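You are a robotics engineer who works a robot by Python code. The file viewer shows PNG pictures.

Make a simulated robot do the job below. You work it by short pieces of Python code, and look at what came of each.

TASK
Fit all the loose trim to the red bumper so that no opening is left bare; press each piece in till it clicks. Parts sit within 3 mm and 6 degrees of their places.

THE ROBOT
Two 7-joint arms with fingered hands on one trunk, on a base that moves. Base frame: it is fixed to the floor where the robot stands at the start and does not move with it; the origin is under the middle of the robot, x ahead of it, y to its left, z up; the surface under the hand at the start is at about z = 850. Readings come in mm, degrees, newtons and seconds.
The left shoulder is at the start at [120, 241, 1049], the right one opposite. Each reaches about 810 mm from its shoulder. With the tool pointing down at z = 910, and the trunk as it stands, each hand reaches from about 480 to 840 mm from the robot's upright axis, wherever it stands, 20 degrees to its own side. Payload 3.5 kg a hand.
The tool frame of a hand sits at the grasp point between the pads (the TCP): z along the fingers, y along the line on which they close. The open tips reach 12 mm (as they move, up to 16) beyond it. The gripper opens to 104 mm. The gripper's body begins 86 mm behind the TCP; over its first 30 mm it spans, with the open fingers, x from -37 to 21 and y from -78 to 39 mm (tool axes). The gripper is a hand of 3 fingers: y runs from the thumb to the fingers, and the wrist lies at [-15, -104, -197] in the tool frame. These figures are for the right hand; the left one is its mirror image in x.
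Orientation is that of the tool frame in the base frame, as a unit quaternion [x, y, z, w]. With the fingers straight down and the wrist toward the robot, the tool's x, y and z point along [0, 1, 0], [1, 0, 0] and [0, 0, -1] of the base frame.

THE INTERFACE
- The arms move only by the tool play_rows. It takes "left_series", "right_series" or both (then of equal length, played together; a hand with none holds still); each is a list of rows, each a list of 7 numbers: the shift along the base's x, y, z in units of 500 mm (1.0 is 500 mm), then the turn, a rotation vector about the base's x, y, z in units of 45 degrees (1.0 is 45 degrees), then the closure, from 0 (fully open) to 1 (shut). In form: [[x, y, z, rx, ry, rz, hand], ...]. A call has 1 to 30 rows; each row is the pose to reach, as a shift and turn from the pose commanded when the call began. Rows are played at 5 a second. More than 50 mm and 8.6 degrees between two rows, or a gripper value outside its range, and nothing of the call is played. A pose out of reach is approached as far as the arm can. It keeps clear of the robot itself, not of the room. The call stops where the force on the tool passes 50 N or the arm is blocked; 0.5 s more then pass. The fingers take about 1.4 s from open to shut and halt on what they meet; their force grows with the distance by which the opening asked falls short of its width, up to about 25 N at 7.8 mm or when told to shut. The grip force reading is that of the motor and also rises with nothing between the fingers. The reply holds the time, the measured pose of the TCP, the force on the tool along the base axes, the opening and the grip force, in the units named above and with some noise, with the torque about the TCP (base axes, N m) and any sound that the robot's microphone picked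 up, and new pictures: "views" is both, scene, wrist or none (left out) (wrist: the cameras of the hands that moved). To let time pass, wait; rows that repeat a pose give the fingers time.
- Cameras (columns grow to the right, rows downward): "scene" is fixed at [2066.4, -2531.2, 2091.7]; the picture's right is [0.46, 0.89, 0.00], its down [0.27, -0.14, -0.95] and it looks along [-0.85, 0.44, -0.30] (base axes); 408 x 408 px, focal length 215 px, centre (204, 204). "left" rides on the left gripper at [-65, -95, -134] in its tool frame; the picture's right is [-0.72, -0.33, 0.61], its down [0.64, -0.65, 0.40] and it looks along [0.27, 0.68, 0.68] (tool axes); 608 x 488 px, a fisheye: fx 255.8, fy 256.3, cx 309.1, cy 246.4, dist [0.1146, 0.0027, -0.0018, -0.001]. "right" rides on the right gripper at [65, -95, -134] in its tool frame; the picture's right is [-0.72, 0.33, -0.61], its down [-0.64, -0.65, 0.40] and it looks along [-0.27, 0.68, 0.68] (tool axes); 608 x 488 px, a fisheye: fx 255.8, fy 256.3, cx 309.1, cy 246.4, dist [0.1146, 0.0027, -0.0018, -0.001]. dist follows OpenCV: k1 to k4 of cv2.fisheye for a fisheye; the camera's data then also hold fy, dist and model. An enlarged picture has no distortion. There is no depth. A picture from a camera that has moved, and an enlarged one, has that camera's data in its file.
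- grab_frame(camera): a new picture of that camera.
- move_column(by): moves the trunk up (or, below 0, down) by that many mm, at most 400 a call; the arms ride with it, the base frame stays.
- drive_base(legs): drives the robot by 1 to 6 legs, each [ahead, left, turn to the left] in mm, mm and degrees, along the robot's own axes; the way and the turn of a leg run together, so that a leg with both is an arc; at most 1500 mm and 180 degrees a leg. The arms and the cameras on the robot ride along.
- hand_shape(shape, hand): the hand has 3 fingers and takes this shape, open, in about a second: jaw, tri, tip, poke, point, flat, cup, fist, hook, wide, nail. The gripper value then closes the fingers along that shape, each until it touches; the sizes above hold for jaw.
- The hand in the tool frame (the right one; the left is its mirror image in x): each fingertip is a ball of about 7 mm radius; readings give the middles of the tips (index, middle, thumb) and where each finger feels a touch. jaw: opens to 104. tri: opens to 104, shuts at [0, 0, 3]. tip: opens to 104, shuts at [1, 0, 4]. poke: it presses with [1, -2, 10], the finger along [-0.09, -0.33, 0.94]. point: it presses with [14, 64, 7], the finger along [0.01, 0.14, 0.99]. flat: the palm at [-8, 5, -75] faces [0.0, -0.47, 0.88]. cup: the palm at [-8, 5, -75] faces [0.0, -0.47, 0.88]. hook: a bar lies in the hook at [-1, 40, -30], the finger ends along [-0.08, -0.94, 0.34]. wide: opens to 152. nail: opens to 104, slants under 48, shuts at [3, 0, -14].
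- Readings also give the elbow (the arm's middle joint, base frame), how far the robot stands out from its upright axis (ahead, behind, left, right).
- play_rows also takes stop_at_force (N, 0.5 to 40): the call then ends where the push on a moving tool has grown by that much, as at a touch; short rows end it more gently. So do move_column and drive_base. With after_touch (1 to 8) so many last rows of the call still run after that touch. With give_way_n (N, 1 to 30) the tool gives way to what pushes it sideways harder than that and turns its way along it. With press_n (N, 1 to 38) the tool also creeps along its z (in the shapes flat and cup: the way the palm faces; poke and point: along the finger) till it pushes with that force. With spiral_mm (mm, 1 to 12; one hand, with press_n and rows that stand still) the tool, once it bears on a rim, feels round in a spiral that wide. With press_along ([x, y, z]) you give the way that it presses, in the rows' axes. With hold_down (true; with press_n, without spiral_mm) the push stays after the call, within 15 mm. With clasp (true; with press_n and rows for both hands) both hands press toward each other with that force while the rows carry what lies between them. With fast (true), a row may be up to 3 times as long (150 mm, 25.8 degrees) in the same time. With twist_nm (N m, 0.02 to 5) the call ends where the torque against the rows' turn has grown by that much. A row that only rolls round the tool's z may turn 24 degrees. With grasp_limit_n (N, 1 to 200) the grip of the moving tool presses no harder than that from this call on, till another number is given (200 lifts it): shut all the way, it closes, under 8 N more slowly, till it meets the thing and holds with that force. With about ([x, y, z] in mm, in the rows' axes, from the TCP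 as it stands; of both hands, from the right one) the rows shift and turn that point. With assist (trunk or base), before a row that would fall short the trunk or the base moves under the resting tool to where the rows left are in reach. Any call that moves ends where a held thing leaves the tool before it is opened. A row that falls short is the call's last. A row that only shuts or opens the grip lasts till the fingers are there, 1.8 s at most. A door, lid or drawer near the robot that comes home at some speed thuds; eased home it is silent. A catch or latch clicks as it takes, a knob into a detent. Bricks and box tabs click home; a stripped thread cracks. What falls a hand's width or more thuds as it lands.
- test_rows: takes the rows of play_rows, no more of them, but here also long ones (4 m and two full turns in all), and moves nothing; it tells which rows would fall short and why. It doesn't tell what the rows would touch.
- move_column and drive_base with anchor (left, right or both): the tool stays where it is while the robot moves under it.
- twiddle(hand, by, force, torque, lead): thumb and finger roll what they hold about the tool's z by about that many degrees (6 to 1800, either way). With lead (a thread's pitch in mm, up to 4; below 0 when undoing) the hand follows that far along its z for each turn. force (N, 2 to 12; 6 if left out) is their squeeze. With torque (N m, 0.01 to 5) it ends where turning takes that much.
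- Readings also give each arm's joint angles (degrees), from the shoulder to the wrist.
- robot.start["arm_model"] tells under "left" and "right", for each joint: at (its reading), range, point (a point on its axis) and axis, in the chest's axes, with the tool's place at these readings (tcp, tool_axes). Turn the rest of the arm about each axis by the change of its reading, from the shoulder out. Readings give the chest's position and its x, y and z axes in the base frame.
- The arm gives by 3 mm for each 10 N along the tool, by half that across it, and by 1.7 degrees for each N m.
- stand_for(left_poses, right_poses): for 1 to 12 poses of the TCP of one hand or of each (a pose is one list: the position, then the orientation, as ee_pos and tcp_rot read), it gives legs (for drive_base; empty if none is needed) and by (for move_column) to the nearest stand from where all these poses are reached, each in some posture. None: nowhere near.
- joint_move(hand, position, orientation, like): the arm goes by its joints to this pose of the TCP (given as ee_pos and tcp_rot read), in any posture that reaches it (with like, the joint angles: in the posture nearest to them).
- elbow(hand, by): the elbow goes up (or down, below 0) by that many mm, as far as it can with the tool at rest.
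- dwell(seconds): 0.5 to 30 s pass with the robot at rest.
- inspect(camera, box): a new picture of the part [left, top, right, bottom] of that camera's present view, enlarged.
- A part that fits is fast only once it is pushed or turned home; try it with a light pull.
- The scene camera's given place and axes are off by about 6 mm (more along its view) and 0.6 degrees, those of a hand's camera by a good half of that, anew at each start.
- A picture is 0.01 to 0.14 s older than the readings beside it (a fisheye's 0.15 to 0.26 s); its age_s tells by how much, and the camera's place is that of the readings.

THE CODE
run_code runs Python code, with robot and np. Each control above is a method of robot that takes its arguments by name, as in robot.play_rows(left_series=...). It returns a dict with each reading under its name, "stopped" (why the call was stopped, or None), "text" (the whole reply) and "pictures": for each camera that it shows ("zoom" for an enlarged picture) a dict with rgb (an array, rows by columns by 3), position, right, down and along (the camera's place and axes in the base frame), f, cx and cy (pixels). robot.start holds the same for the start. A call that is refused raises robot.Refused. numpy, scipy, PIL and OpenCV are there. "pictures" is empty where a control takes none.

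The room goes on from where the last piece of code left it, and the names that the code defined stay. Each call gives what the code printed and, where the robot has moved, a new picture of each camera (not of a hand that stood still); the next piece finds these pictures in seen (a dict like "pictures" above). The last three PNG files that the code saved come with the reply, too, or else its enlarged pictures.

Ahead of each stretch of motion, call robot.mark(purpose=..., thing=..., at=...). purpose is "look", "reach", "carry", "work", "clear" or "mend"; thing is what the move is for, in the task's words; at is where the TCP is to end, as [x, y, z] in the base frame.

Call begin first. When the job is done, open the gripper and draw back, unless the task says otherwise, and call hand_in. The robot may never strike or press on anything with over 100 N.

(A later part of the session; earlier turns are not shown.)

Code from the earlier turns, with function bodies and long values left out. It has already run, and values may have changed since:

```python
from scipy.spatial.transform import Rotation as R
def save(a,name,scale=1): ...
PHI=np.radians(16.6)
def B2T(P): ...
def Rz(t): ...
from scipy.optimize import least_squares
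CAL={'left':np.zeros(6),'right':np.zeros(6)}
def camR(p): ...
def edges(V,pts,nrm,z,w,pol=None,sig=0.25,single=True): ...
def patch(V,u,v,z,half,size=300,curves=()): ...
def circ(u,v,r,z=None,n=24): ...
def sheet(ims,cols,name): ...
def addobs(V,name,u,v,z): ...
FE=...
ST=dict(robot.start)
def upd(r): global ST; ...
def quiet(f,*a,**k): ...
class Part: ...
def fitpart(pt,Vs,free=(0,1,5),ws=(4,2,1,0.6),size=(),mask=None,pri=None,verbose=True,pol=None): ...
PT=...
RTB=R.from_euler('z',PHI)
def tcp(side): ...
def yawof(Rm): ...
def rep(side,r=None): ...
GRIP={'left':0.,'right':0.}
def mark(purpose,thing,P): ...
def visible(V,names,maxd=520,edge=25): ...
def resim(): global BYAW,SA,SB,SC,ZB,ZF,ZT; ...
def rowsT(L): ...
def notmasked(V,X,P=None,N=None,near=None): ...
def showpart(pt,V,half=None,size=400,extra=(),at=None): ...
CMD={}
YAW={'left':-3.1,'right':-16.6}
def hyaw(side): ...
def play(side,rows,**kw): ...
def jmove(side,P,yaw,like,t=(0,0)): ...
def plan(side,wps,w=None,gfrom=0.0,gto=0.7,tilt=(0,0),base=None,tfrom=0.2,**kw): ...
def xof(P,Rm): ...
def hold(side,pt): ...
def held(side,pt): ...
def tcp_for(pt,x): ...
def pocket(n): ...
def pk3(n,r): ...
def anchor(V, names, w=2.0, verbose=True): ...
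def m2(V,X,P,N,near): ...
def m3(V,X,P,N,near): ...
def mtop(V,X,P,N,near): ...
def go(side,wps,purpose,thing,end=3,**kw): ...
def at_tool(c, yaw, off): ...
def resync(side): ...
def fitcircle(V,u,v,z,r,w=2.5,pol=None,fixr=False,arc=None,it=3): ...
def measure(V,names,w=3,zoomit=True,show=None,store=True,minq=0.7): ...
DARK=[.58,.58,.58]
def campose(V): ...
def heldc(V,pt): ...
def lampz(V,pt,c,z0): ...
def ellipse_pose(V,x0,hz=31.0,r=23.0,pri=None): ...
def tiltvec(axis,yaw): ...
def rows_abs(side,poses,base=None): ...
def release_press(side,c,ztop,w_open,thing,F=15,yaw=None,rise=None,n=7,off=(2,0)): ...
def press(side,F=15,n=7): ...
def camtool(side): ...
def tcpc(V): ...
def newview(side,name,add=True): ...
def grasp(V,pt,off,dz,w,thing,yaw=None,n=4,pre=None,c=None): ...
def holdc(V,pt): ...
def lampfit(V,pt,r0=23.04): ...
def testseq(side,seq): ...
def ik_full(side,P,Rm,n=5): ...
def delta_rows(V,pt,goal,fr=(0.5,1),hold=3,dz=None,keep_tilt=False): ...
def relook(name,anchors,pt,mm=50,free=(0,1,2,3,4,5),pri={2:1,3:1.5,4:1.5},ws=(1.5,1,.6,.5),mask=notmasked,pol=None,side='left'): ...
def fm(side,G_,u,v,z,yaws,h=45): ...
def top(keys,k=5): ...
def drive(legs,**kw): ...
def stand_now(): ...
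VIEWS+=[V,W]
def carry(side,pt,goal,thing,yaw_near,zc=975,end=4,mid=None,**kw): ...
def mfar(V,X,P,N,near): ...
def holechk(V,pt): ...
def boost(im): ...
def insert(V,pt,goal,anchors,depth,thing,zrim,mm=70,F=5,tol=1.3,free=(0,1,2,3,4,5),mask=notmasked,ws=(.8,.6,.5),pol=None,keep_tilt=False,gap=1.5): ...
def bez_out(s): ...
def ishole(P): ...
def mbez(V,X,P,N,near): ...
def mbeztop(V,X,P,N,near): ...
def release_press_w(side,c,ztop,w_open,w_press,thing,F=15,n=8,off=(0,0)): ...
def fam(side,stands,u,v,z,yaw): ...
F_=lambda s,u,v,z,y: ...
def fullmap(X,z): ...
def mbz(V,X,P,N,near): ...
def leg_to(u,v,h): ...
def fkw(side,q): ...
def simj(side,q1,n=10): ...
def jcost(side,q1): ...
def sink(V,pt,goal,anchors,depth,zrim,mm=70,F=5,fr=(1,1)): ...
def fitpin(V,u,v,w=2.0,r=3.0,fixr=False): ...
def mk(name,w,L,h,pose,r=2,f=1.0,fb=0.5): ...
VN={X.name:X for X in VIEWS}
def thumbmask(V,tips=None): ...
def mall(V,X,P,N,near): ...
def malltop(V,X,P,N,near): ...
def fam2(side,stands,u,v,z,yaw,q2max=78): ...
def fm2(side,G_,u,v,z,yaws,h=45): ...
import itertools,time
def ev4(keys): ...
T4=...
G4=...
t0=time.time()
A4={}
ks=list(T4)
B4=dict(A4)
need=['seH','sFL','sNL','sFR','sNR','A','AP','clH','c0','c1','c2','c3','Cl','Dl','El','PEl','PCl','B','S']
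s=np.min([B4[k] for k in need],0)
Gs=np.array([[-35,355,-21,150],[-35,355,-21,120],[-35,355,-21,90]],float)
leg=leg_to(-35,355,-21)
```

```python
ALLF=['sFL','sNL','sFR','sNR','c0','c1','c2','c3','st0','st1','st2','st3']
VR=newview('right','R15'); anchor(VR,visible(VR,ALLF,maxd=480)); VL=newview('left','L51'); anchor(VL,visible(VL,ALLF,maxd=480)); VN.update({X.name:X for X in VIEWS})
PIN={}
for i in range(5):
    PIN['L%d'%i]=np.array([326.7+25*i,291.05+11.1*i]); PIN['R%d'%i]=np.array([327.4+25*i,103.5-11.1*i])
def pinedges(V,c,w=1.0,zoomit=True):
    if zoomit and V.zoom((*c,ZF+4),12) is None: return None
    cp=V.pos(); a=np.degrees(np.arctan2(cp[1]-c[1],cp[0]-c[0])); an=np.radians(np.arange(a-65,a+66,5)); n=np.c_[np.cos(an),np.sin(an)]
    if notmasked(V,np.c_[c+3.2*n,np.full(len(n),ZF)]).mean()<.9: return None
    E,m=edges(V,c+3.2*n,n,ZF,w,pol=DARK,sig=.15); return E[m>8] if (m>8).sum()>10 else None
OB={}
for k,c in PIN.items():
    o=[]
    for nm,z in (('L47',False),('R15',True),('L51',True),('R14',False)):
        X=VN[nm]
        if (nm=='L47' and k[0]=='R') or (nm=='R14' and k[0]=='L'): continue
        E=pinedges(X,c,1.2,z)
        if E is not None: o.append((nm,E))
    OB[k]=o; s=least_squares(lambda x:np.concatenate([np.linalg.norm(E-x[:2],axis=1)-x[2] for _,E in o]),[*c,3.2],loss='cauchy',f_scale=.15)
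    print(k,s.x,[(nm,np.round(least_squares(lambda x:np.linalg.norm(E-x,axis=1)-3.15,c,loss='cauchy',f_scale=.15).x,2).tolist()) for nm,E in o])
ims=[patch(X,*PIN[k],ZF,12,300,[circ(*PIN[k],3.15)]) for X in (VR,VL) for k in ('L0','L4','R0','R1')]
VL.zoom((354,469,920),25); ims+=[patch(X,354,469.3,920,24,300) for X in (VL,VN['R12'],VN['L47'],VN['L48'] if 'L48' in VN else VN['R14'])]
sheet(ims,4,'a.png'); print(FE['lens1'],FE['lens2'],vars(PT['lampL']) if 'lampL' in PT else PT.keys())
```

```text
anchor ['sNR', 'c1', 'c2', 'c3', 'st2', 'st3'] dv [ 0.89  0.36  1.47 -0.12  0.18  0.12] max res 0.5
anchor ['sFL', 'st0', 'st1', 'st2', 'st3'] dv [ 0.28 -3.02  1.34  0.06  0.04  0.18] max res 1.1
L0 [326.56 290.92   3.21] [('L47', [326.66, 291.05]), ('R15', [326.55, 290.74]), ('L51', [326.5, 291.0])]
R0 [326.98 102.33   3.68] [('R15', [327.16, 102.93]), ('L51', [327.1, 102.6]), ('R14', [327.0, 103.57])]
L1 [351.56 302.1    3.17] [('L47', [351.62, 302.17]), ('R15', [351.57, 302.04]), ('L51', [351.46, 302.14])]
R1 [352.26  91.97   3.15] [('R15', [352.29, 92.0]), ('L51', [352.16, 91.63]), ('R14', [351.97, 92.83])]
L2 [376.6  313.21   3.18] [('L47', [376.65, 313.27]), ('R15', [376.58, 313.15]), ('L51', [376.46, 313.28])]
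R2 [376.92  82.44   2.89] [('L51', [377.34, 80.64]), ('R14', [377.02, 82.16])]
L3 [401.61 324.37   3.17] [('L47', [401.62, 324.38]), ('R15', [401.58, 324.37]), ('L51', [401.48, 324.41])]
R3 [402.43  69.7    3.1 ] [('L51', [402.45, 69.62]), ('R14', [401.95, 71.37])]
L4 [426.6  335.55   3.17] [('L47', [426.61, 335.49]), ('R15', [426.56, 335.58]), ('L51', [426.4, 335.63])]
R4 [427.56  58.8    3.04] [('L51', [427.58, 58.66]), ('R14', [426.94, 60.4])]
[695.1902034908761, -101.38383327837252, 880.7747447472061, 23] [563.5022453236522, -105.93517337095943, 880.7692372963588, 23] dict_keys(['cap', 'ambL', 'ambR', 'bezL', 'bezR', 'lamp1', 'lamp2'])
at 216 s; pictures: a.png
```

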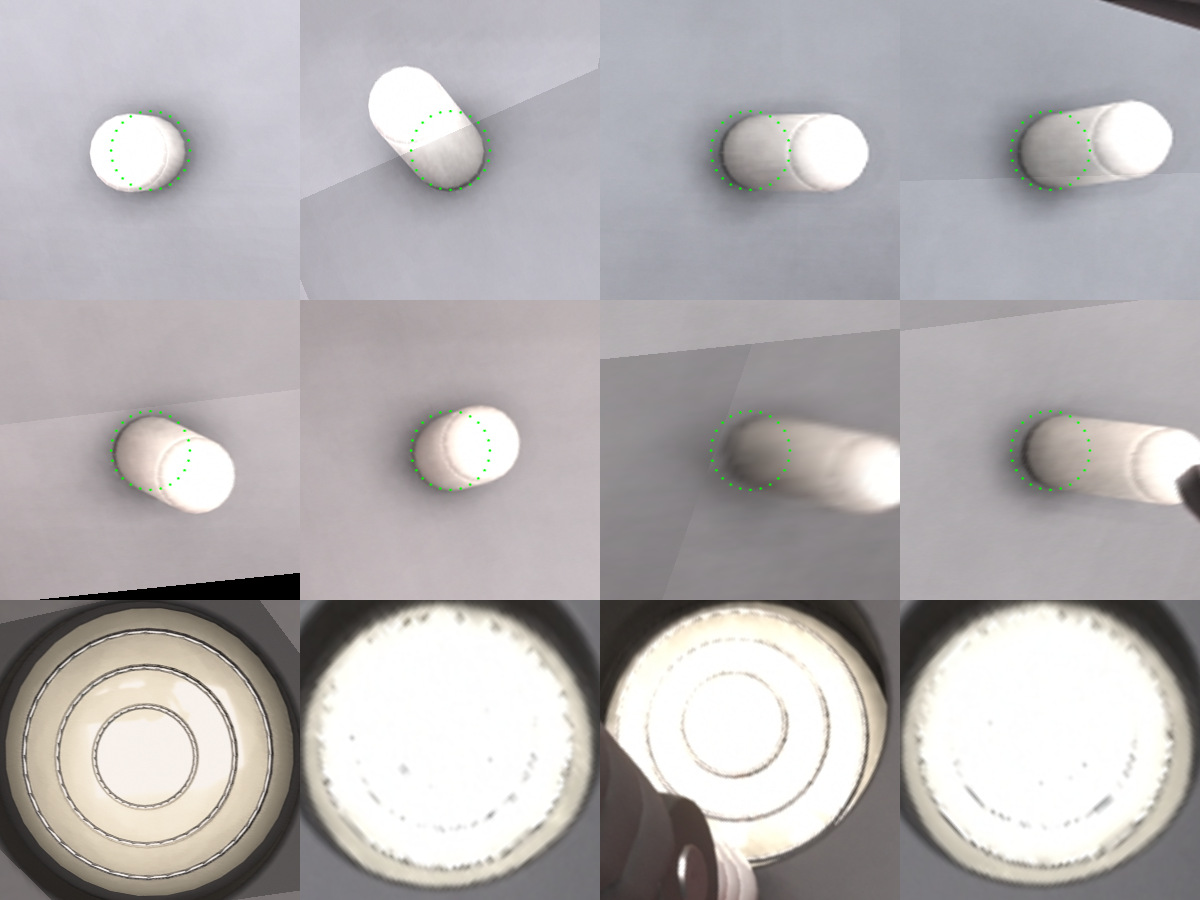

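```python
for i,(a,b) in enumerate(zip([(326.56,290.92),(351.56,302.1),(376.6,313.22),(401.6,324.37),(426.6,335.55)],[(327.22,103.1),(352.32,92.1),(377.45,81.1),(402.53,70.05),(427.62,59.0)])):
    FE['pL%d'%i]=[*a,ZF,3.17]; FE['pR%d'%i]=[*b,ZF,3.17]
_measure=measure
def measure(V,names,w=3,zoomit=True,show=None,store=True,minq=0.7):
    out=_measure(V,[n for n in names if n[0]!='p'],w,zoomit,show,store,minq)
    for n in names:
        if n[0]!='p': continue
        c=np.array(FE[n][:2]); ok=True
        for k,w_ in enumerate((min(w,2.0),0.6)):
            E=pinedges(V,c,w_,zoomit and k==0)
            if E is None: ok=False; break
            s=least_squares(lambda x:np.linalg.norm(E-x,axis=1)-3.17,c,loss='cauchy',f_scale=.15); c=s.x
        if ok and (np.abs(s.fun)<.2).mean()>.8:
            print(V.name,n,c-FE[n][:2]); out[n]=c
            if store: addobs(V,n,c[0],c[1],ZF)
    return out
def anchor(V,names,w=2.0,verbose=True,keep=False):
    if not keep: V.dv=np.zeros(6)
    quiet(measure,V,names,w=w)
    if not V.obs: print('no anchors'); return
    Rr=Rz(-PHI)@camR(V.full); p=B2T(V.full['position']); P=np.array([FE[n][:3] for n in V.obs]); ob=np.array(list(V.obs.values())); k=np.array([2.0 if n[0]=='p' else 1 for n in V.obs])[:,None]
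    def f(d):
        c=CAL[V.cam]+d; w_=(P-(p+Rr@c[:3]))@(Rr@R.from_rotvec(np.radians(c[3:])).as_matrix()); L=np.linalg.norm(w_,axis=1,keepdims=True)
        return np.r_[((w_/L-ob)*L/(0.05+L*0.0002)/k).ravel(),d/np.array([.8]*3+[.09]*3)]
    s=least_squares(f,np.zeros(6),loss='soft_l1',f_scale=2.5); V.dv=s.x
    if verbose: print('anchor',list(V.obs),'dv',V.dv,'max res %.1f'%np.abs(s.fun[:-6]).max())
def play2(rl,rr,**kw):
    n=max(len(rl),len(rr)); rl=rl+[rl[-1]]*(n-len(rl)); rr=rr+[rr[-1]]*(n-len(rr))
    t=robot.test_rows(left_series=rl,right_series=rr)['text'].split('\n')[0]
    if t!='every row is in reach': raise RuntimeError(t)
    r=upd(robot.play_rows(left_series=rl,right_series=rr,**kw))
    for side,rows in (('left',rl),('right',rr)):
        l=np.array(rows[-1]); GRIP[side]=l[6]; YAW[side]+=l[5]*45
        P,Rm=CMD[side]; CMD[side]=(P+RTB.inv().apply(l[:3]*500),R.from_rotvec(np.radians(RTB.inv().apply(l[3:6]*45)))*Rm); e=tcp(side)[0]-CMD[side][0]
        if r['stopped'] or np.abs(e).max()>4: resync(side)
        YAW[side]=hyaw(side); rep(side,r); print('    err',e)
    return r
c=at_tool(FE['se2'],-22,(-2,0))
rr=plan('right',[(c[0]+10,c[1]+20,990,-22),(c[0],c[1],899,-22)],w=36,end=4); rl=plan('left',[(385,690,1090,-40)],end=0)
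mark('reach','parking sensor',(*c,899)); play2(rl,rr)
V=newview('right','R16'); anchor(V,['se0','se1','se3','sNR','c3'],w=3); print(V.pos(),tcpc(V)[0]); measure(V,['se2','se0','se1','se3'],w=2,show='a.png',store=False)
```

```text
t 220.3 left tcp [ 385.    687.67 1088.1 ] yaw -40.01 tilt [ 0. -0.] F [-0.7  0.1  0.8] M [ 0.   -0.03  0.01] w 40.7 gf 0.1 q [ 81. 130. -64. 129. 118. -58. -20.]
    left_mean force: [-0.06, -0.09, 0.13] | left joints allow a turn about the tool's z of: [100.0, -40.0] | right joints allow a turn about the tool's z of: [160.0, -100.0]
    err [ 0.   -2.33 -1.9 ]
t 220.3 right tcp [ 278.99 -256.7   897.6 ] yaw -21.87 tilt [0.05 0.15] F [ 0.23 -0.28 -0.4 ] M [-0.04 -0.01  0.02] w 34.2 gf 0.0 q [ 82.  80. -92.  98.  66. -40.  30.]
    right_mean force: [0.06, -0.16, 0.13] | left joints allow a turn about the tool's z of: [100.0, -40.0] | right joints allow a turn about the tool's z of: [160.0, -100.0]
    err [-0.23  1.67 -1.4 ]
anchor ['se0'] dv [ 0.13 -0.17  0.01  0.01  0.01  0.  ] max res 0.0
[ 217.89 -162.97 1031.99] [ 279.65 -257.25  897.5 ]
R16 se2 [ 278.63 -260.32    6.96    0.      1.  ] d [ 0.16 -0.1 ]
R16 se0 [ 324.46 -260.13    6.96    0.01    0.93] d [-0.  0.]
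R16 se1 [ 320.37 -312.05   12.96    0.23    0.43] d [-4.75 -5.98]
at 220 s; pictures: scene, right, left, a.png
```

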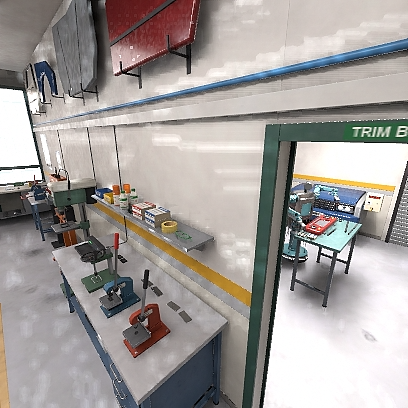

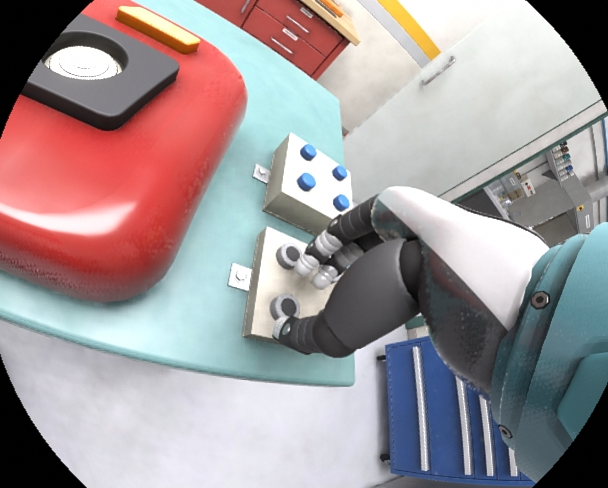

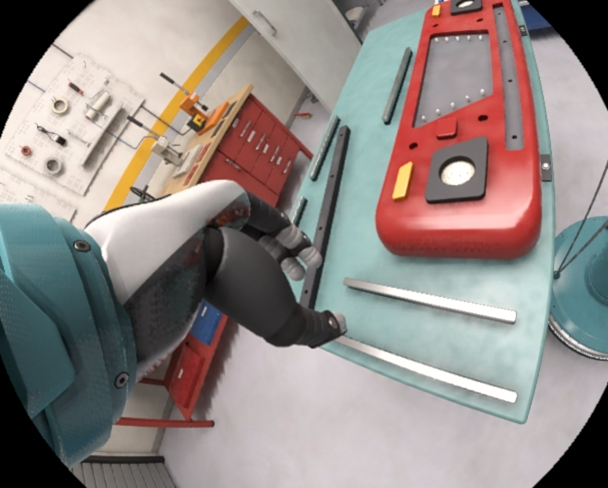

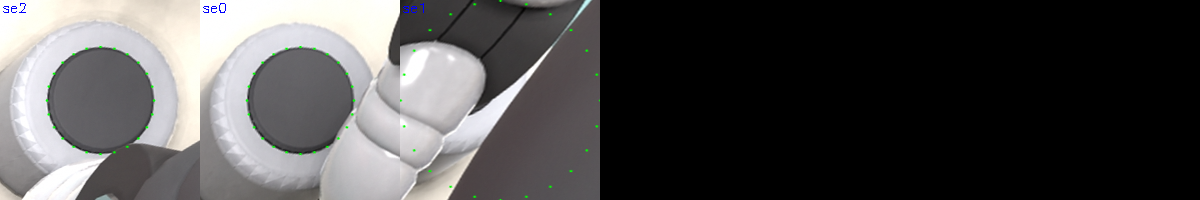

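```python
VN['R16']=V
CL={}; ims=[]
for i,(u,v) in enumerate([(443,-261),(443,-306),(398,-260.5),(398,-306)]):
    V.zoom((u,v,892),18); p=Part('cl%d'%i,None,0,8.5,[u,v,887,0,0,0],f=1.5,fb=0.3,dia=16); CL[i]=p
    Vs=[V,VN['L7'],VN['L13']]+([VN['R0']] if i else [])+([VN['L40']] if i<2 else [])
    fitpart(p,Vs,free=(0,1,2),ws=(2.5,1.5,1,.6),size=('h','grow'),mask=notmasked); print('   dia',p.dia,'top',p.x[2]+p.h); ims.append(showpart(p,V,half=18,size=300))
def peg_down(V,c,ztcp,off,thing,n=4):
    side=V.cam; P,Rm=tcpc(V); y=yawof(Rm); t=at_tool(c,y,off); d=np.r_[t,ztcp]-P; w0=104*(1-GRIP[side]); L=[]
    for i in range(n):
        k=(1-np.cos(np.pi*(i+1)/n))/2; kl=min(1,k*2.2); L.append((d[0]*kl,d[1]*kl,d[2]*k,0,w0))
    mark('reach',thing,np.r_[t,ztcp-2]); print('   move',d); return play(side,rowsT(L+[L[-1]]*3))
def in_tool(V,c):
    P,Rm=tcpc(V); return Rm.inv().apply(np.array(c[:3])-P)
peg_down(V,(278.6,-260.3),881.5,(-1.5,0),'parking sensor')
V=newview('right','R17',add=False); anchor(V,['se0','se2'],w=2.5); print(in_tool(V,FE['se2']),ST['right_fingertips']); V.zoom((278,-260,875),25)
ims.append(patch(V,278.5,-260.2,877,30,300)); sheet(ims,5,'a.png')
```

```text
cl0 [ 444.71 -259.63  886.39    0.      0.      0.  ] h 9.35 grow 0.31 0.00 inl 197/288 med 0.13
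   dia 16.61414817840754 top 895.7453962136071
cl1 [ 444.87 -305.41  886.54    0.      0.      0.  ] h 9.47 grow 0.28 0.00 inl 229/360 med 0.12
   dia 16.561846684086262 top 896.0054103849219
cl2 [ 398.53 -260.04  885.39    0.      0.      0.  ] h 9.70 grow 0.43 0.00 inl 171/288 med 0.11
   dia 16.862433531452183 top 895.0905089939736
cl3 [ 398.68 -306.1   885.33    0.      0.      0.  ] h 9.62 grow 0.44 0.00 inl 173/288 med 0.13
   dia 16.887836208666563 top 894.9503363812098
   move [ -0.49  -1.66 -16.  ]
t 221.8 right tcp [ 279.45 -260.07  884.3 ] yaw -21.95 tilt [0.05 0.15] F [-0.77  0.23 -0.3 ] M [ 0.    0.01 -0.01] w 34.2 gf 0.0 q [ 86.  80. -99.  96.  66. -36.  31.]
    right_mean force: [0.23, 0.1, -0.11] | right joints allow a turn about the tool's z of: [160.0, -10.0]
    err [ 0.72 -0.04  1.3 ]
anchor ['se0', 'se2'] dv [ 1.33 -0.02 -0.63  0.01  0.06  0.02] max res 0.5
[ 0.12 -0.3   5.64] [[7.0, 23.4, 3.5], [-11.1, 24.7, 3.6], [0.4, -26.5, 2.7]]
at 222 s; pictures: scene, right, a.png
```

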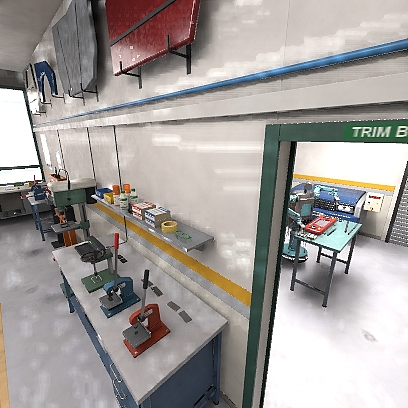

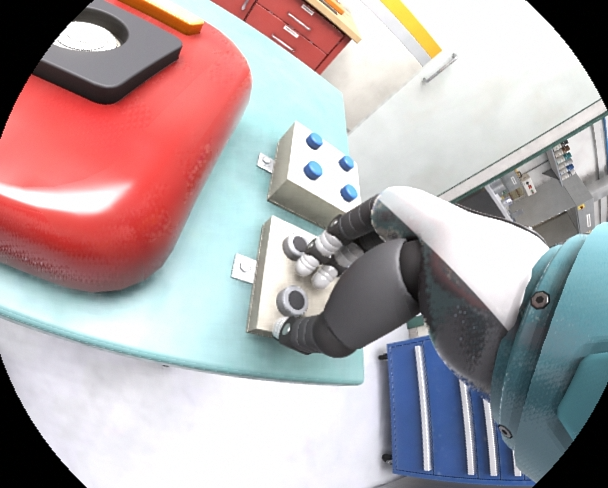

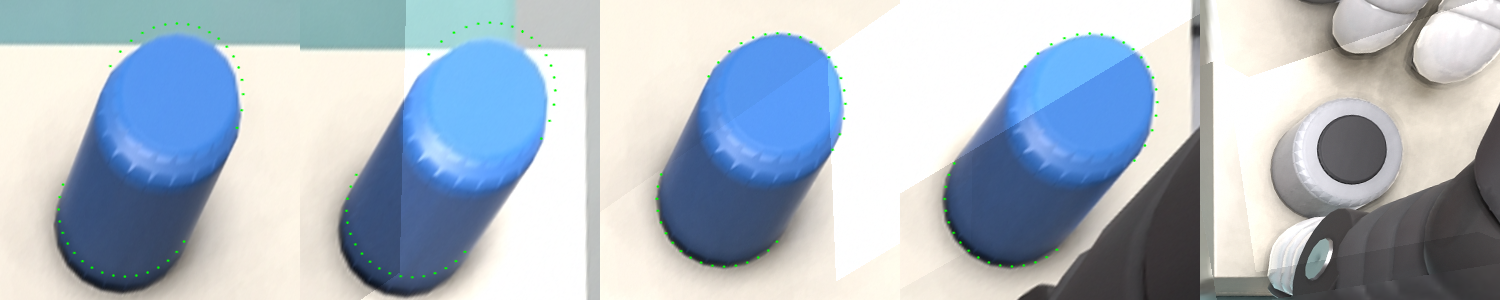

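```python
def peg_close(V,c,off,w,thing,dz=-2.0,F=3):
    side=V.cam; P,Rm=tcpc(V); y=yawof(Rm); t=at_tool(c,y,off); d=t-P[:2]; w0=104*(1-GRIP[side]); print('   move',d)
    r=play(side,rowsT([(d[0],d[1],0,0,w0)]*4+[(d[0],d[1],0,0,w+8),(d[0],d[1],0,0,w+3)]+[(d[0],d[1],0,0,w)]*4),press_n=F); print('   tips',ST[side+'_fingertips']); return r
peg_close(V,FE['se2'],(-1.3,-0.5),12.5,'parking sensor')
V=newview('right','R18',add=False); anchor(V,['se0'],w=2.5); V.zoom((278,-260,875),25); c=measure(V,['se2'],store=False); print(tcpc(V)[0])
save(patch(V,278.5,-260.2,877,26,600,[circ(*FE['se2'][:2],7)]),'a.png')
```

```text
move [0.7  1.23]
t 224.2 right tcp [ 275.41 -257.51  879.  ] yaw -21.71 tilt [0.11 0.56] F [-2.89  1.17  2.  ] M [-0.01  0.04  0.07] w 20.1 gf 24.5 q [ 85.  80. -99.  96.  66. -36.  31.]
    right_mean force: [-1.91, 0.22, 2.33] | right_touch: [[5.0, 9.7, 2.5], [-9.0, 9.7, 1.4], [1.2, -22.9, 11.4]] | right joints allow a turn about the tool's z of: [160.0, -10.0] | stopped in row 6 (right hand): the held thing left the tool; the commanded pose is now the measured one
    err [-4.02  1.28 -4.  ]
   tips [[7.2, 13.2, 1.6], [-11.2, 14.0, 2.2], [-2.3, -19.4, 2.4]]
anchor ['se0'] dv [ 0.9  -0.27  0.    0.01  0.04  0.  ] max res 0.1
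R18 se2 [ 276.9  -260.63    7.43    0.14    0.77] d [-1.57 -0.41]
[ 276.15 -257.09  878.26]
at 224 s; pictures: scene, right, a.png
```

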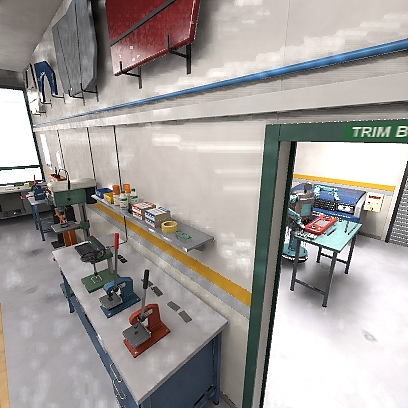

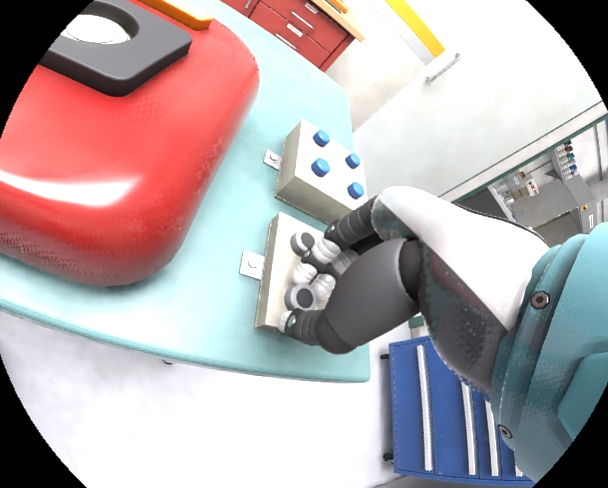

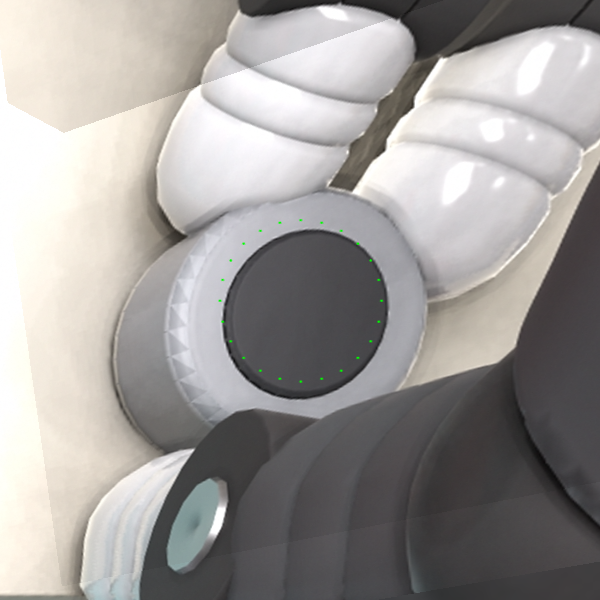

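```python
print(in_tool(V,FE['se2'])); P,Rm=tcpc(V); t=at_tool(FE['se2'],yawof(Rm),(-1.3,-0.3)); d=t-P[:2]; print(d, CMD['right'][0])
CMD['right']=tcp('right')
r=play('right',rowsT([(0,0,0.9,0,19),(d[0]*.6,d[1]*.6,0.9,0,19),(d[0],d[1],0.9,0,19)]+[(d[0],d[1],0.9,0,13)]*4)); print(ST['right_fingertips'])
V=newview('right','R19',add=False); anchor(V,['se0'],w=2.5); V.zoom((278,-260,875),25); c=measure(V,['se2'],store=False); print(tcpc(V)[0],in_tool(V,FE['se2']))
save(patch(V,278.5,-260.2,877,26,600,[circ(*FE['se2'][:2],7)]),'a.png')
```

```text
[-2.05  3.33  0.9 ]
[ 3.09 -2.04] [ 275.84 -257.69  878.4 ]
t 227.0 right tcp [ 279.55 -258.33  878.8 ] yaw -21.71 tilt [0.22 0.87] F [-4.46  2.89  2.1 ] M [0.02 0.04 0.04] w 17.8 gf 13.7 q [ 86.  79. -99.  95.  67. -37.  30.]
    right_mean force: [-4.84, 2.11, 2.97] | right_touch: [[3.0, 9.2, 3.8], [-8.9, 9.1, 3.9], [-0.7, -11.6, 3.7]] | right joints allow a turn about the tool's z of: [160.0, -10.0]
    err [ 1.05  1.22 -1.1 ]
[[6.6, 12.7, 2.6], [-10.6, 13.5, 1.9], [0.0, -16.5, 1.9]]
anchor ['se0'] dv [ 0.05  0.6   0.01 -0.03  0.   -0.  ] max res 0.1
R19 se2 [ 279.04 -260.9     6.96    0.      1.  ] d [ 0.57 -0.68]
[ 279.42 -259.21  879.74] [-1.3  -0.47  2.42]
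at 227 s; pictures: scene, right, a.png
```

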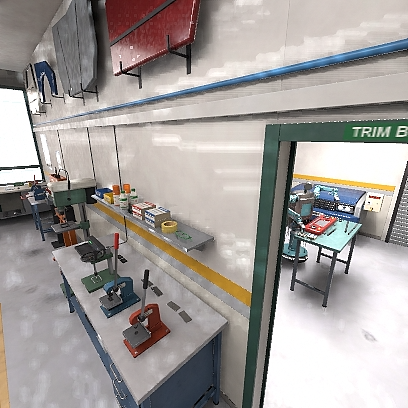

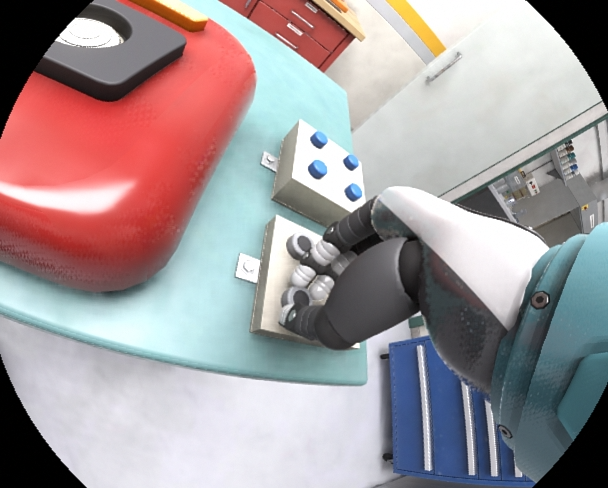

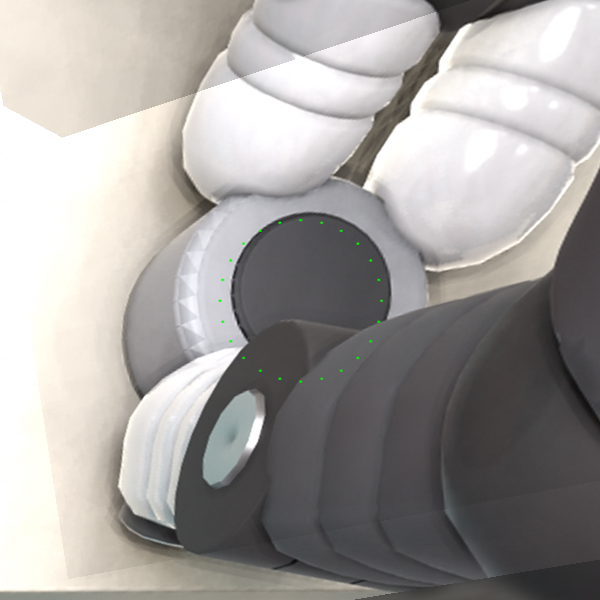

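```python
mark('carry','parking sensor',(279,-259,886))
r=play('right',rowsT([(-0.8,0.4,0.5,0,13),(-0.8,0.4,3.5,0,13)]+[(-0.8,0.4,7,0,13)]*4)); print(ST['right_fingertips'])
V=newview('right','R20',add=False); anchor(V,['se0'],w=2.5); V.zoom((278,-260,880),25); print(tcpc(V)[0])
save(patch(V,278.5,-260.2,884.3,26,600,[circ(*FE['se2'][:2],7)]),'a.png')
```

```text
t 228.7 right tcp [ 278.66 -259.21  887.8 ] yaw -21.71 tilt [0.16 0.72] F [-0.08  0.44 -0.1 ] M [0.   0.01 0.02] w 12.4 gf 0.0 q [ 86.  80. -98.  96.  67. -38.  30.]
    right_mean force: [-0.73, 0.23, 0.84] | right joints allow a turn about the tool's z of: [160.0, -10.0] | stopped in row 6 (right hand): the held thing left the tool; the commanded pose is now the measured one
    err [ 0.96 -0.06  0.9 ]
[[6.2, 14.3, 4.1], [-10.8, 12.8, 4.4], [-0.7, -18.5, 4.1]]
no anchors
[ 277.86 -258.62  886.09]
at 229 s; pictures: scene, right, a.png
```

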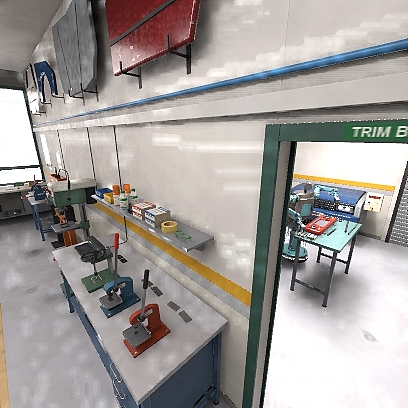

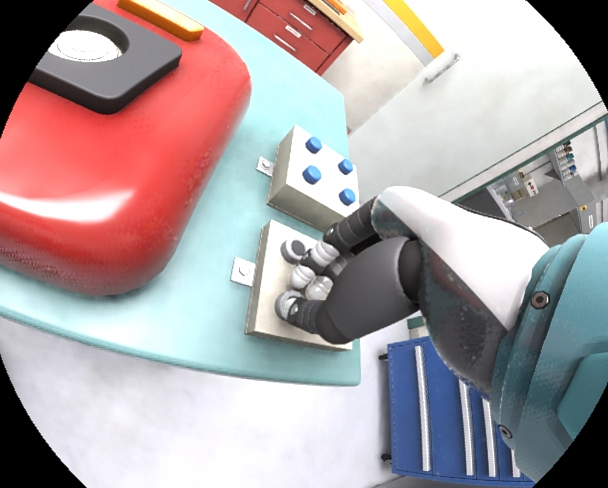

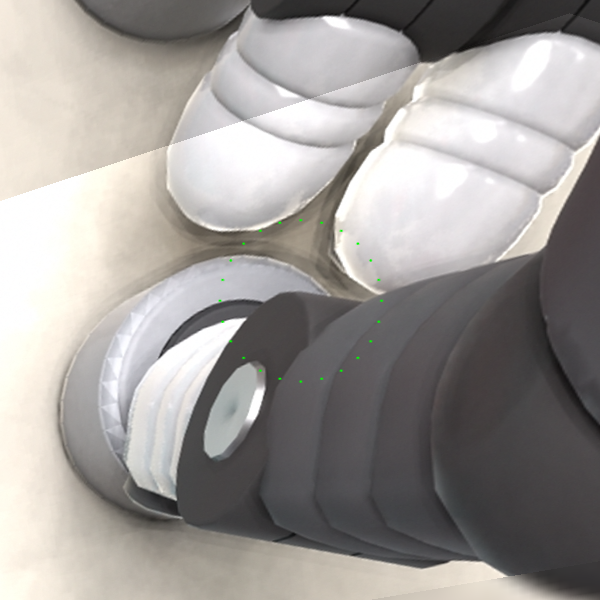

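```python
mark('mend','parking sensor',(278,-259,902))
r=play('right',rowsT([(0,0,6,0,20),(0,0,15,0,34)]))
r=upd(robot.hand_shape(shape='nail',hand='right')); GRIP['right']=0; rep('right',r); print(ST['right_fingertips'])
r=play('right',rowsT([(0,0,0,0,33)]*3)); print(ST['right_fingertips'])
V=newview('right','R21',add=False); anchor(V,['se0','se2'],w=2.5); P,Rm=tcpc(V); print(P)
z=V.zoom(P+Rm.apply([0,0,-10]),40); save(z['rgb'],'a.png',2)
```

```text
t 229.6 right tcp [ 279.2  -259.16  900.4 ] yaw -21.87 tilt [0.11 0.56] F [ 0.63  0.02 -0.5 ] M [-0.02 -0.03 -0.01] w 32.6 gf 0.0 q [ 87.  80. -97.  97.  68. -40.  29.]
    right joints allow a turn about the tool's z of: [160.0, -90.0]
    err [ 0.54  0.05 -2.4 ]
t 230.5 right tcp [ 279.63 -258.77  900.5 ] yaw -21.71 tilt [0.01 0.51] F [-0.23  0.28  1.1 ] M [0.02 0.02 0.01] w 96.4 gf 0.1 q [ 87.  80. -97.  97.  68. -40.  29.]
[[0.6, 57.0, 2.8], [-8.8, -3.0, -44.0], [0.3, -58.3, 1.4]]
t 232.8 right tcp [ 279.63 -258.77  900.5 ] yaw -21.71 tilt [0.01 0.51] F [ 0.24 -0.59  0.3 ] M [-0.04  0.03  0.02] w 33.0 gf 0.0 q [ 87.  80. -97.  97.  68. -40.  29.]
    right_mean force: [0.03, -0.13, -0.03] | right joints allow a turn about the tool's z of: [160.0, -90.0]
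    err [ 0.97  0.44 -2.3 ]
[[2.0, 24.2, -13.0], [-8.5, -2.1, -47.4], [2.2, -25.4, -15.0]]
anchor ['se0', 'se2'] dv [-0.44 -0.07  1.52 -0.01 -0.02 -0.01] max res 0.9
[ 280.09 -259.78  899.14]
at 233 s; pictures: scene, right, a.png
```

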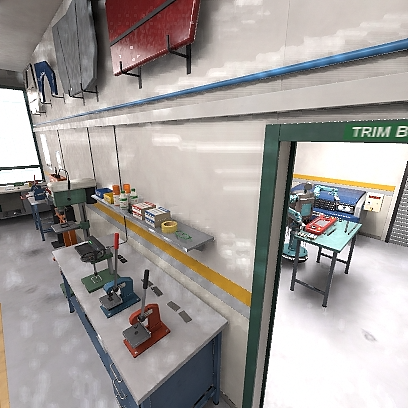

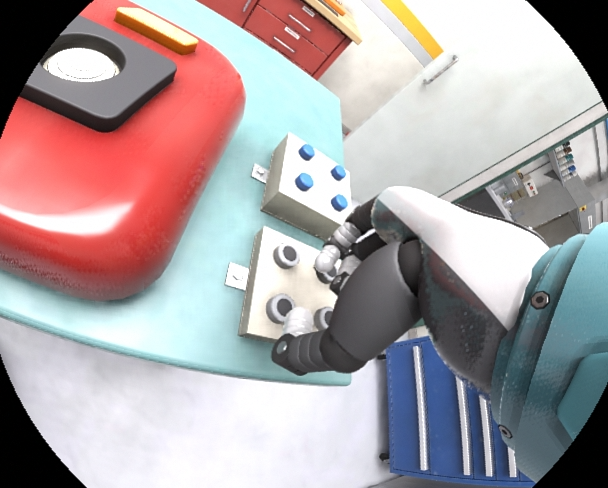

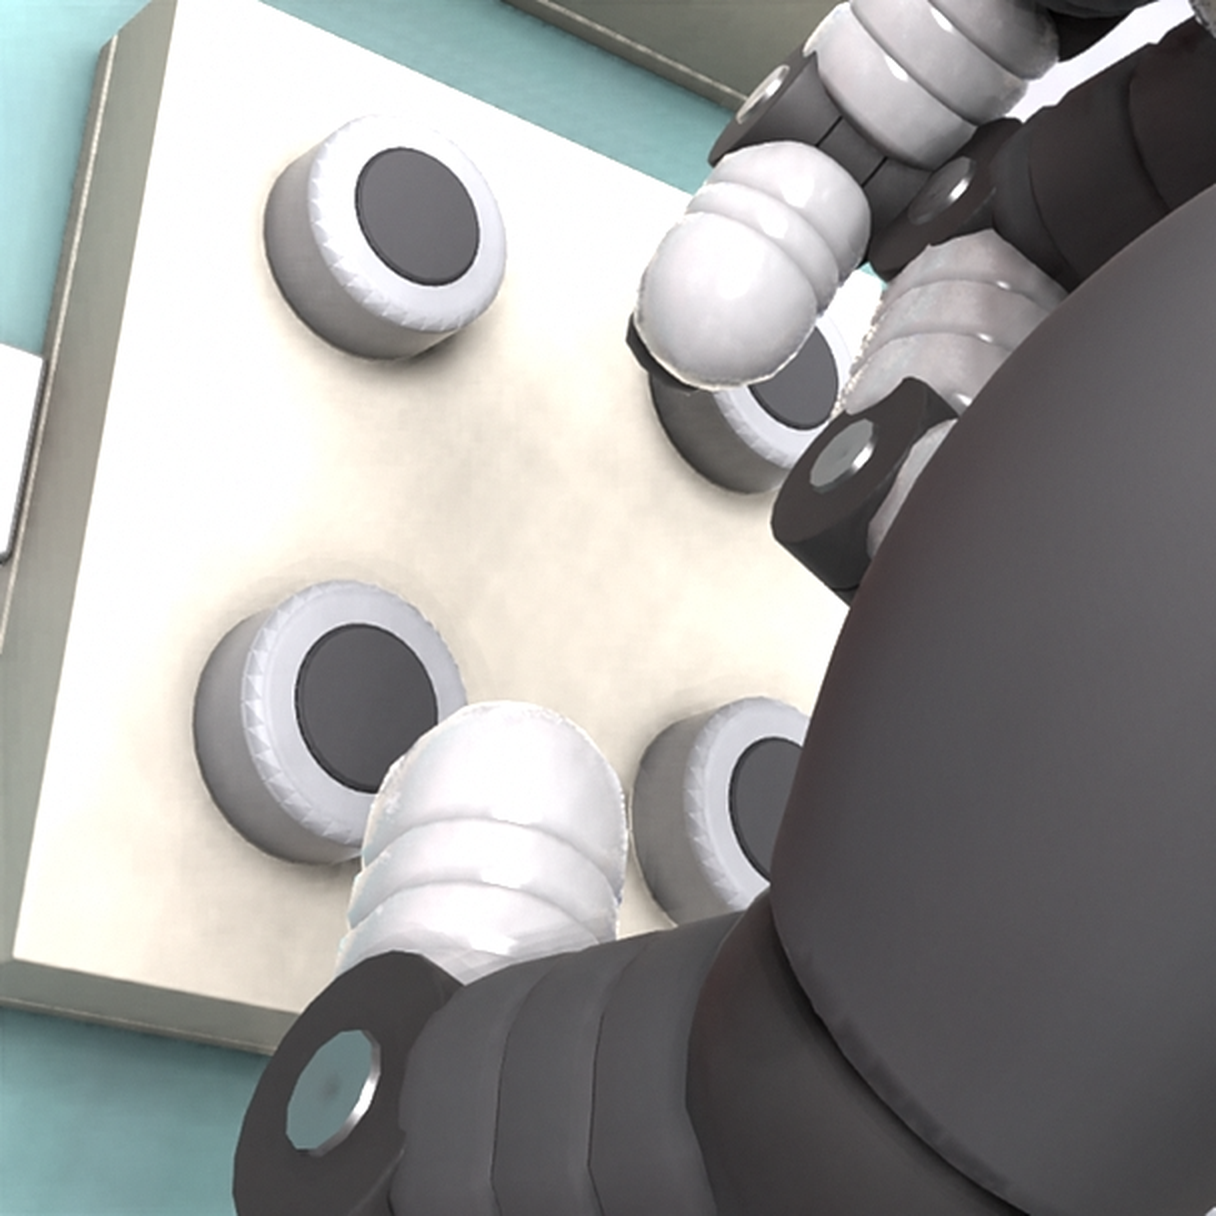

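```python
peg_down(V,FE['se2'],867,(2.1,-0.6),'parking sensor',n=5)
V=newview('right','R22',add=False); V.mask[:]=0; anchor(V,['se0','se2'],w=2.5); print(in_tool(V,FE['se2']),ST['right_fingertips'],tcpc(V)[0]); z=V.zoom((278,-260,875),38); save(z['rgb'],'a.png',1.5)
```

```text
move [ -1.84  -2.62 -32.14]
t 234.5 right tcp [ 277.93 -260.98  869.5 ] yaw -21.71 tilt [0.01 0.51] F [ 0.03  0.1  -0.1 ] M [-0.02  0.01 -0.01] w 32.9 gf 0.1 q [ 83.  79. -98.  95.  66. -35.  31.]
    right_mean force: [0.01, -0.06, 0.11] | right joints allow a turn about the tool's z of: [160.0, 0.0]
    err [ 1.1   0.85 -1.16]
anchor ['se0', 'se2'] dv [-0.11 -1.    1.82  0.01  0.    0.01] max res 0.8
[ 1.21 -0.12 -9.28] [[1.7, 23.6, -13.9], [-8.5, -2.1, -47.4], [2.2, -25.4, -15.0]] [ 278.04 -261.36  868.04]
at 235 s; pictures: scene, right, a.png
```

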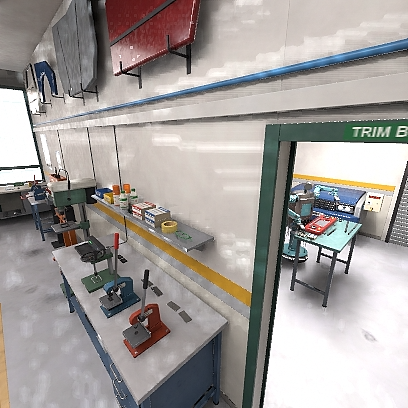

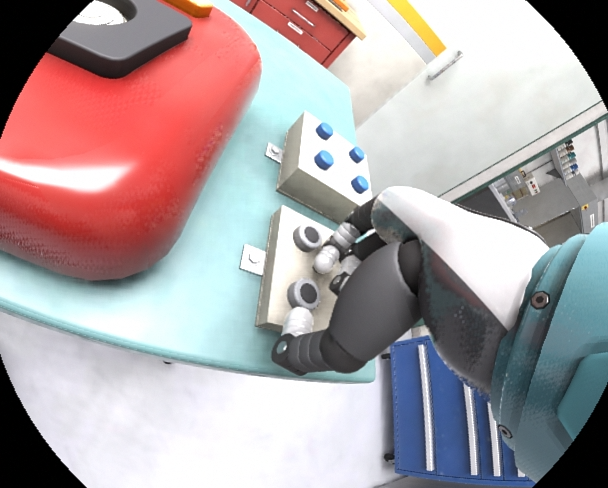

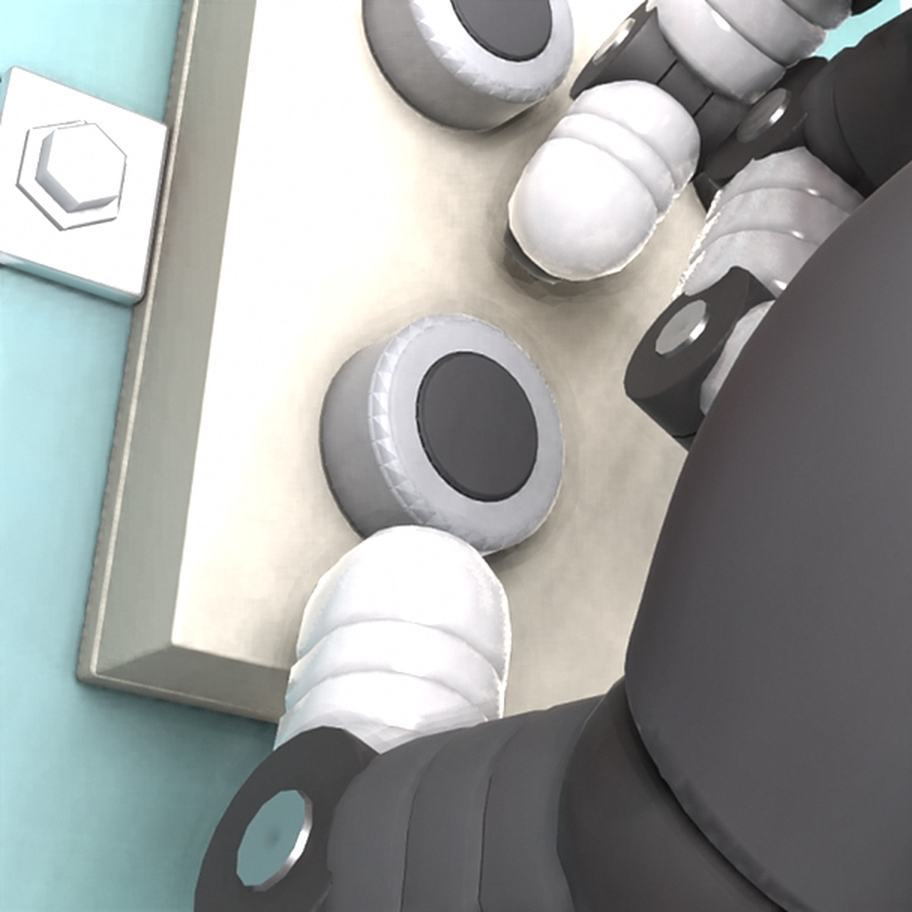

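```python
P,Rm=tcpc(V); d=at_tool(FE['se2'],yawof(Rm),(2.2,-0.6))-P[:2]; print(d)
r=play('right',rowsT([(d[0],d[1],0,0,27)]*4),press_n=3); print(ST['right_fingertips'])
V=newview('right','R23',add=False); V.mask[:]=0; anchor(V,['se0','se2'],w=2.5); print(in_tool(V,FE['se2']),tcpc(V)[0]); z=V.zoom((278,-260,875),38); save(z['rgb'],'a.png',1.2)
```

```text
[ 0.18 -1.13]
t 235.6 right tcp [ 276.93 -262.56  864.6 ] yaw -21.71 tilt [0.01 0.51] F [0.03 0.1  0.  ] M [-0.01  0.    0.03] w 27.0 gf 0.0 q [ 83.  78. -98.  94.  66. -34.  31.]
    right_mean force: [-0.01, -0.38, 0.08] | right joints allow a turn about the tool's z of: [150.0, 0.0]
    err [-0.07  0.4  -6.06]
[[2.0, 21.0, -14.3], [-9.4, -4.8, -47.9], [2.3, -21.1, -14.8]]
anchor ['se0', 'se2'] dv [ 2.06  0.79  0.94 -0.05  0.06  0.01] max res 0.6
[  2.49  -0.83 -12.63] [ 278.16 -262.82  864.69]
at 236 s; pictures: scene, right, a.png
```

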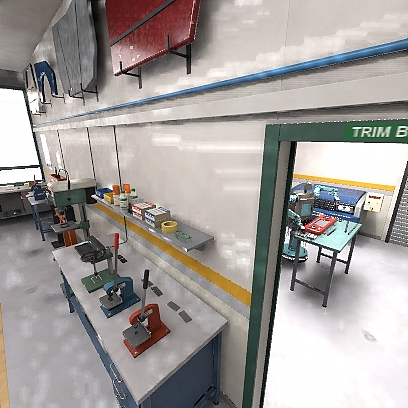

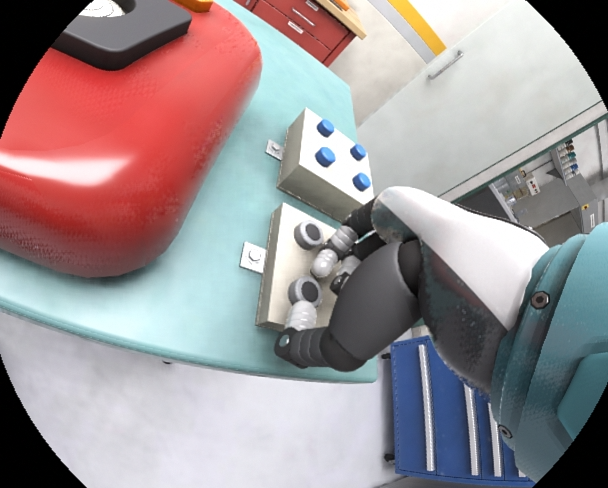

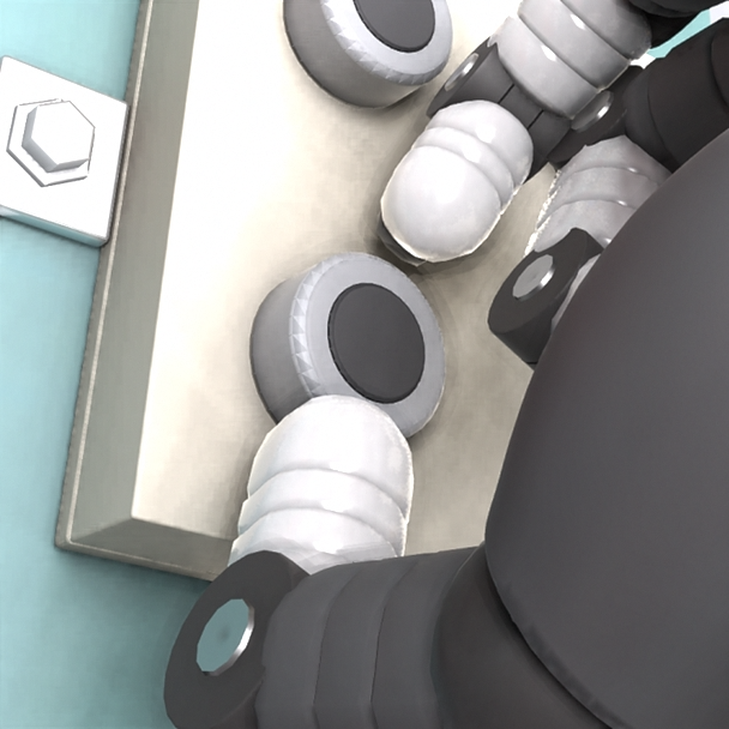

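```python
r=play('right',rowsT([(0,0,0,0,27)]*4),press_n=3); print(ST['right_fingertips'])
V=newview('right','R24',add=False); V.mask[:]=0; anchor(V,['se0','se2'],w=2.5); print(in_tool(V,FE['se2']),tcpc(V)[0]); z=V.zoom((278,-260,875),38); save(z['rgb'],'a.png',1.2)
```

```text
t 236.6 right tcp [ 278.15 -261.98  860.4 ] yaw -21.71 tilt [0.06 0.41] F [ 0.48 -0.14  1.9 ] M [-0.01 -0.04 -0.03] w 27.2 gf 0.1 q [ 82.  78. -98.  94.  65. -33.  31.]
    right_mean force: [0.18, -0.07, 0.59] | right_touch: [[6.4, 16.7, -6.8], -, -] | right joints allow a turn about the tool's z of: [150.0, 0.0]
    err [ 1.22  0.58 -4.2 ]
[[3.1, 20.4, -13.3], [-9.3, -4.2, -47.9], [2.3, -21.1, -14.8]]
anchor ['se0', 'se2'] dv [ 0.22 -0.45  1.43 -0.01 -0.01 -0.02] max res 0.7
[  2.24  -0.86 -16.93] [ 278.28 -262.62  860.4 ]
at 237 s; pictures: scene, right, a.png
```

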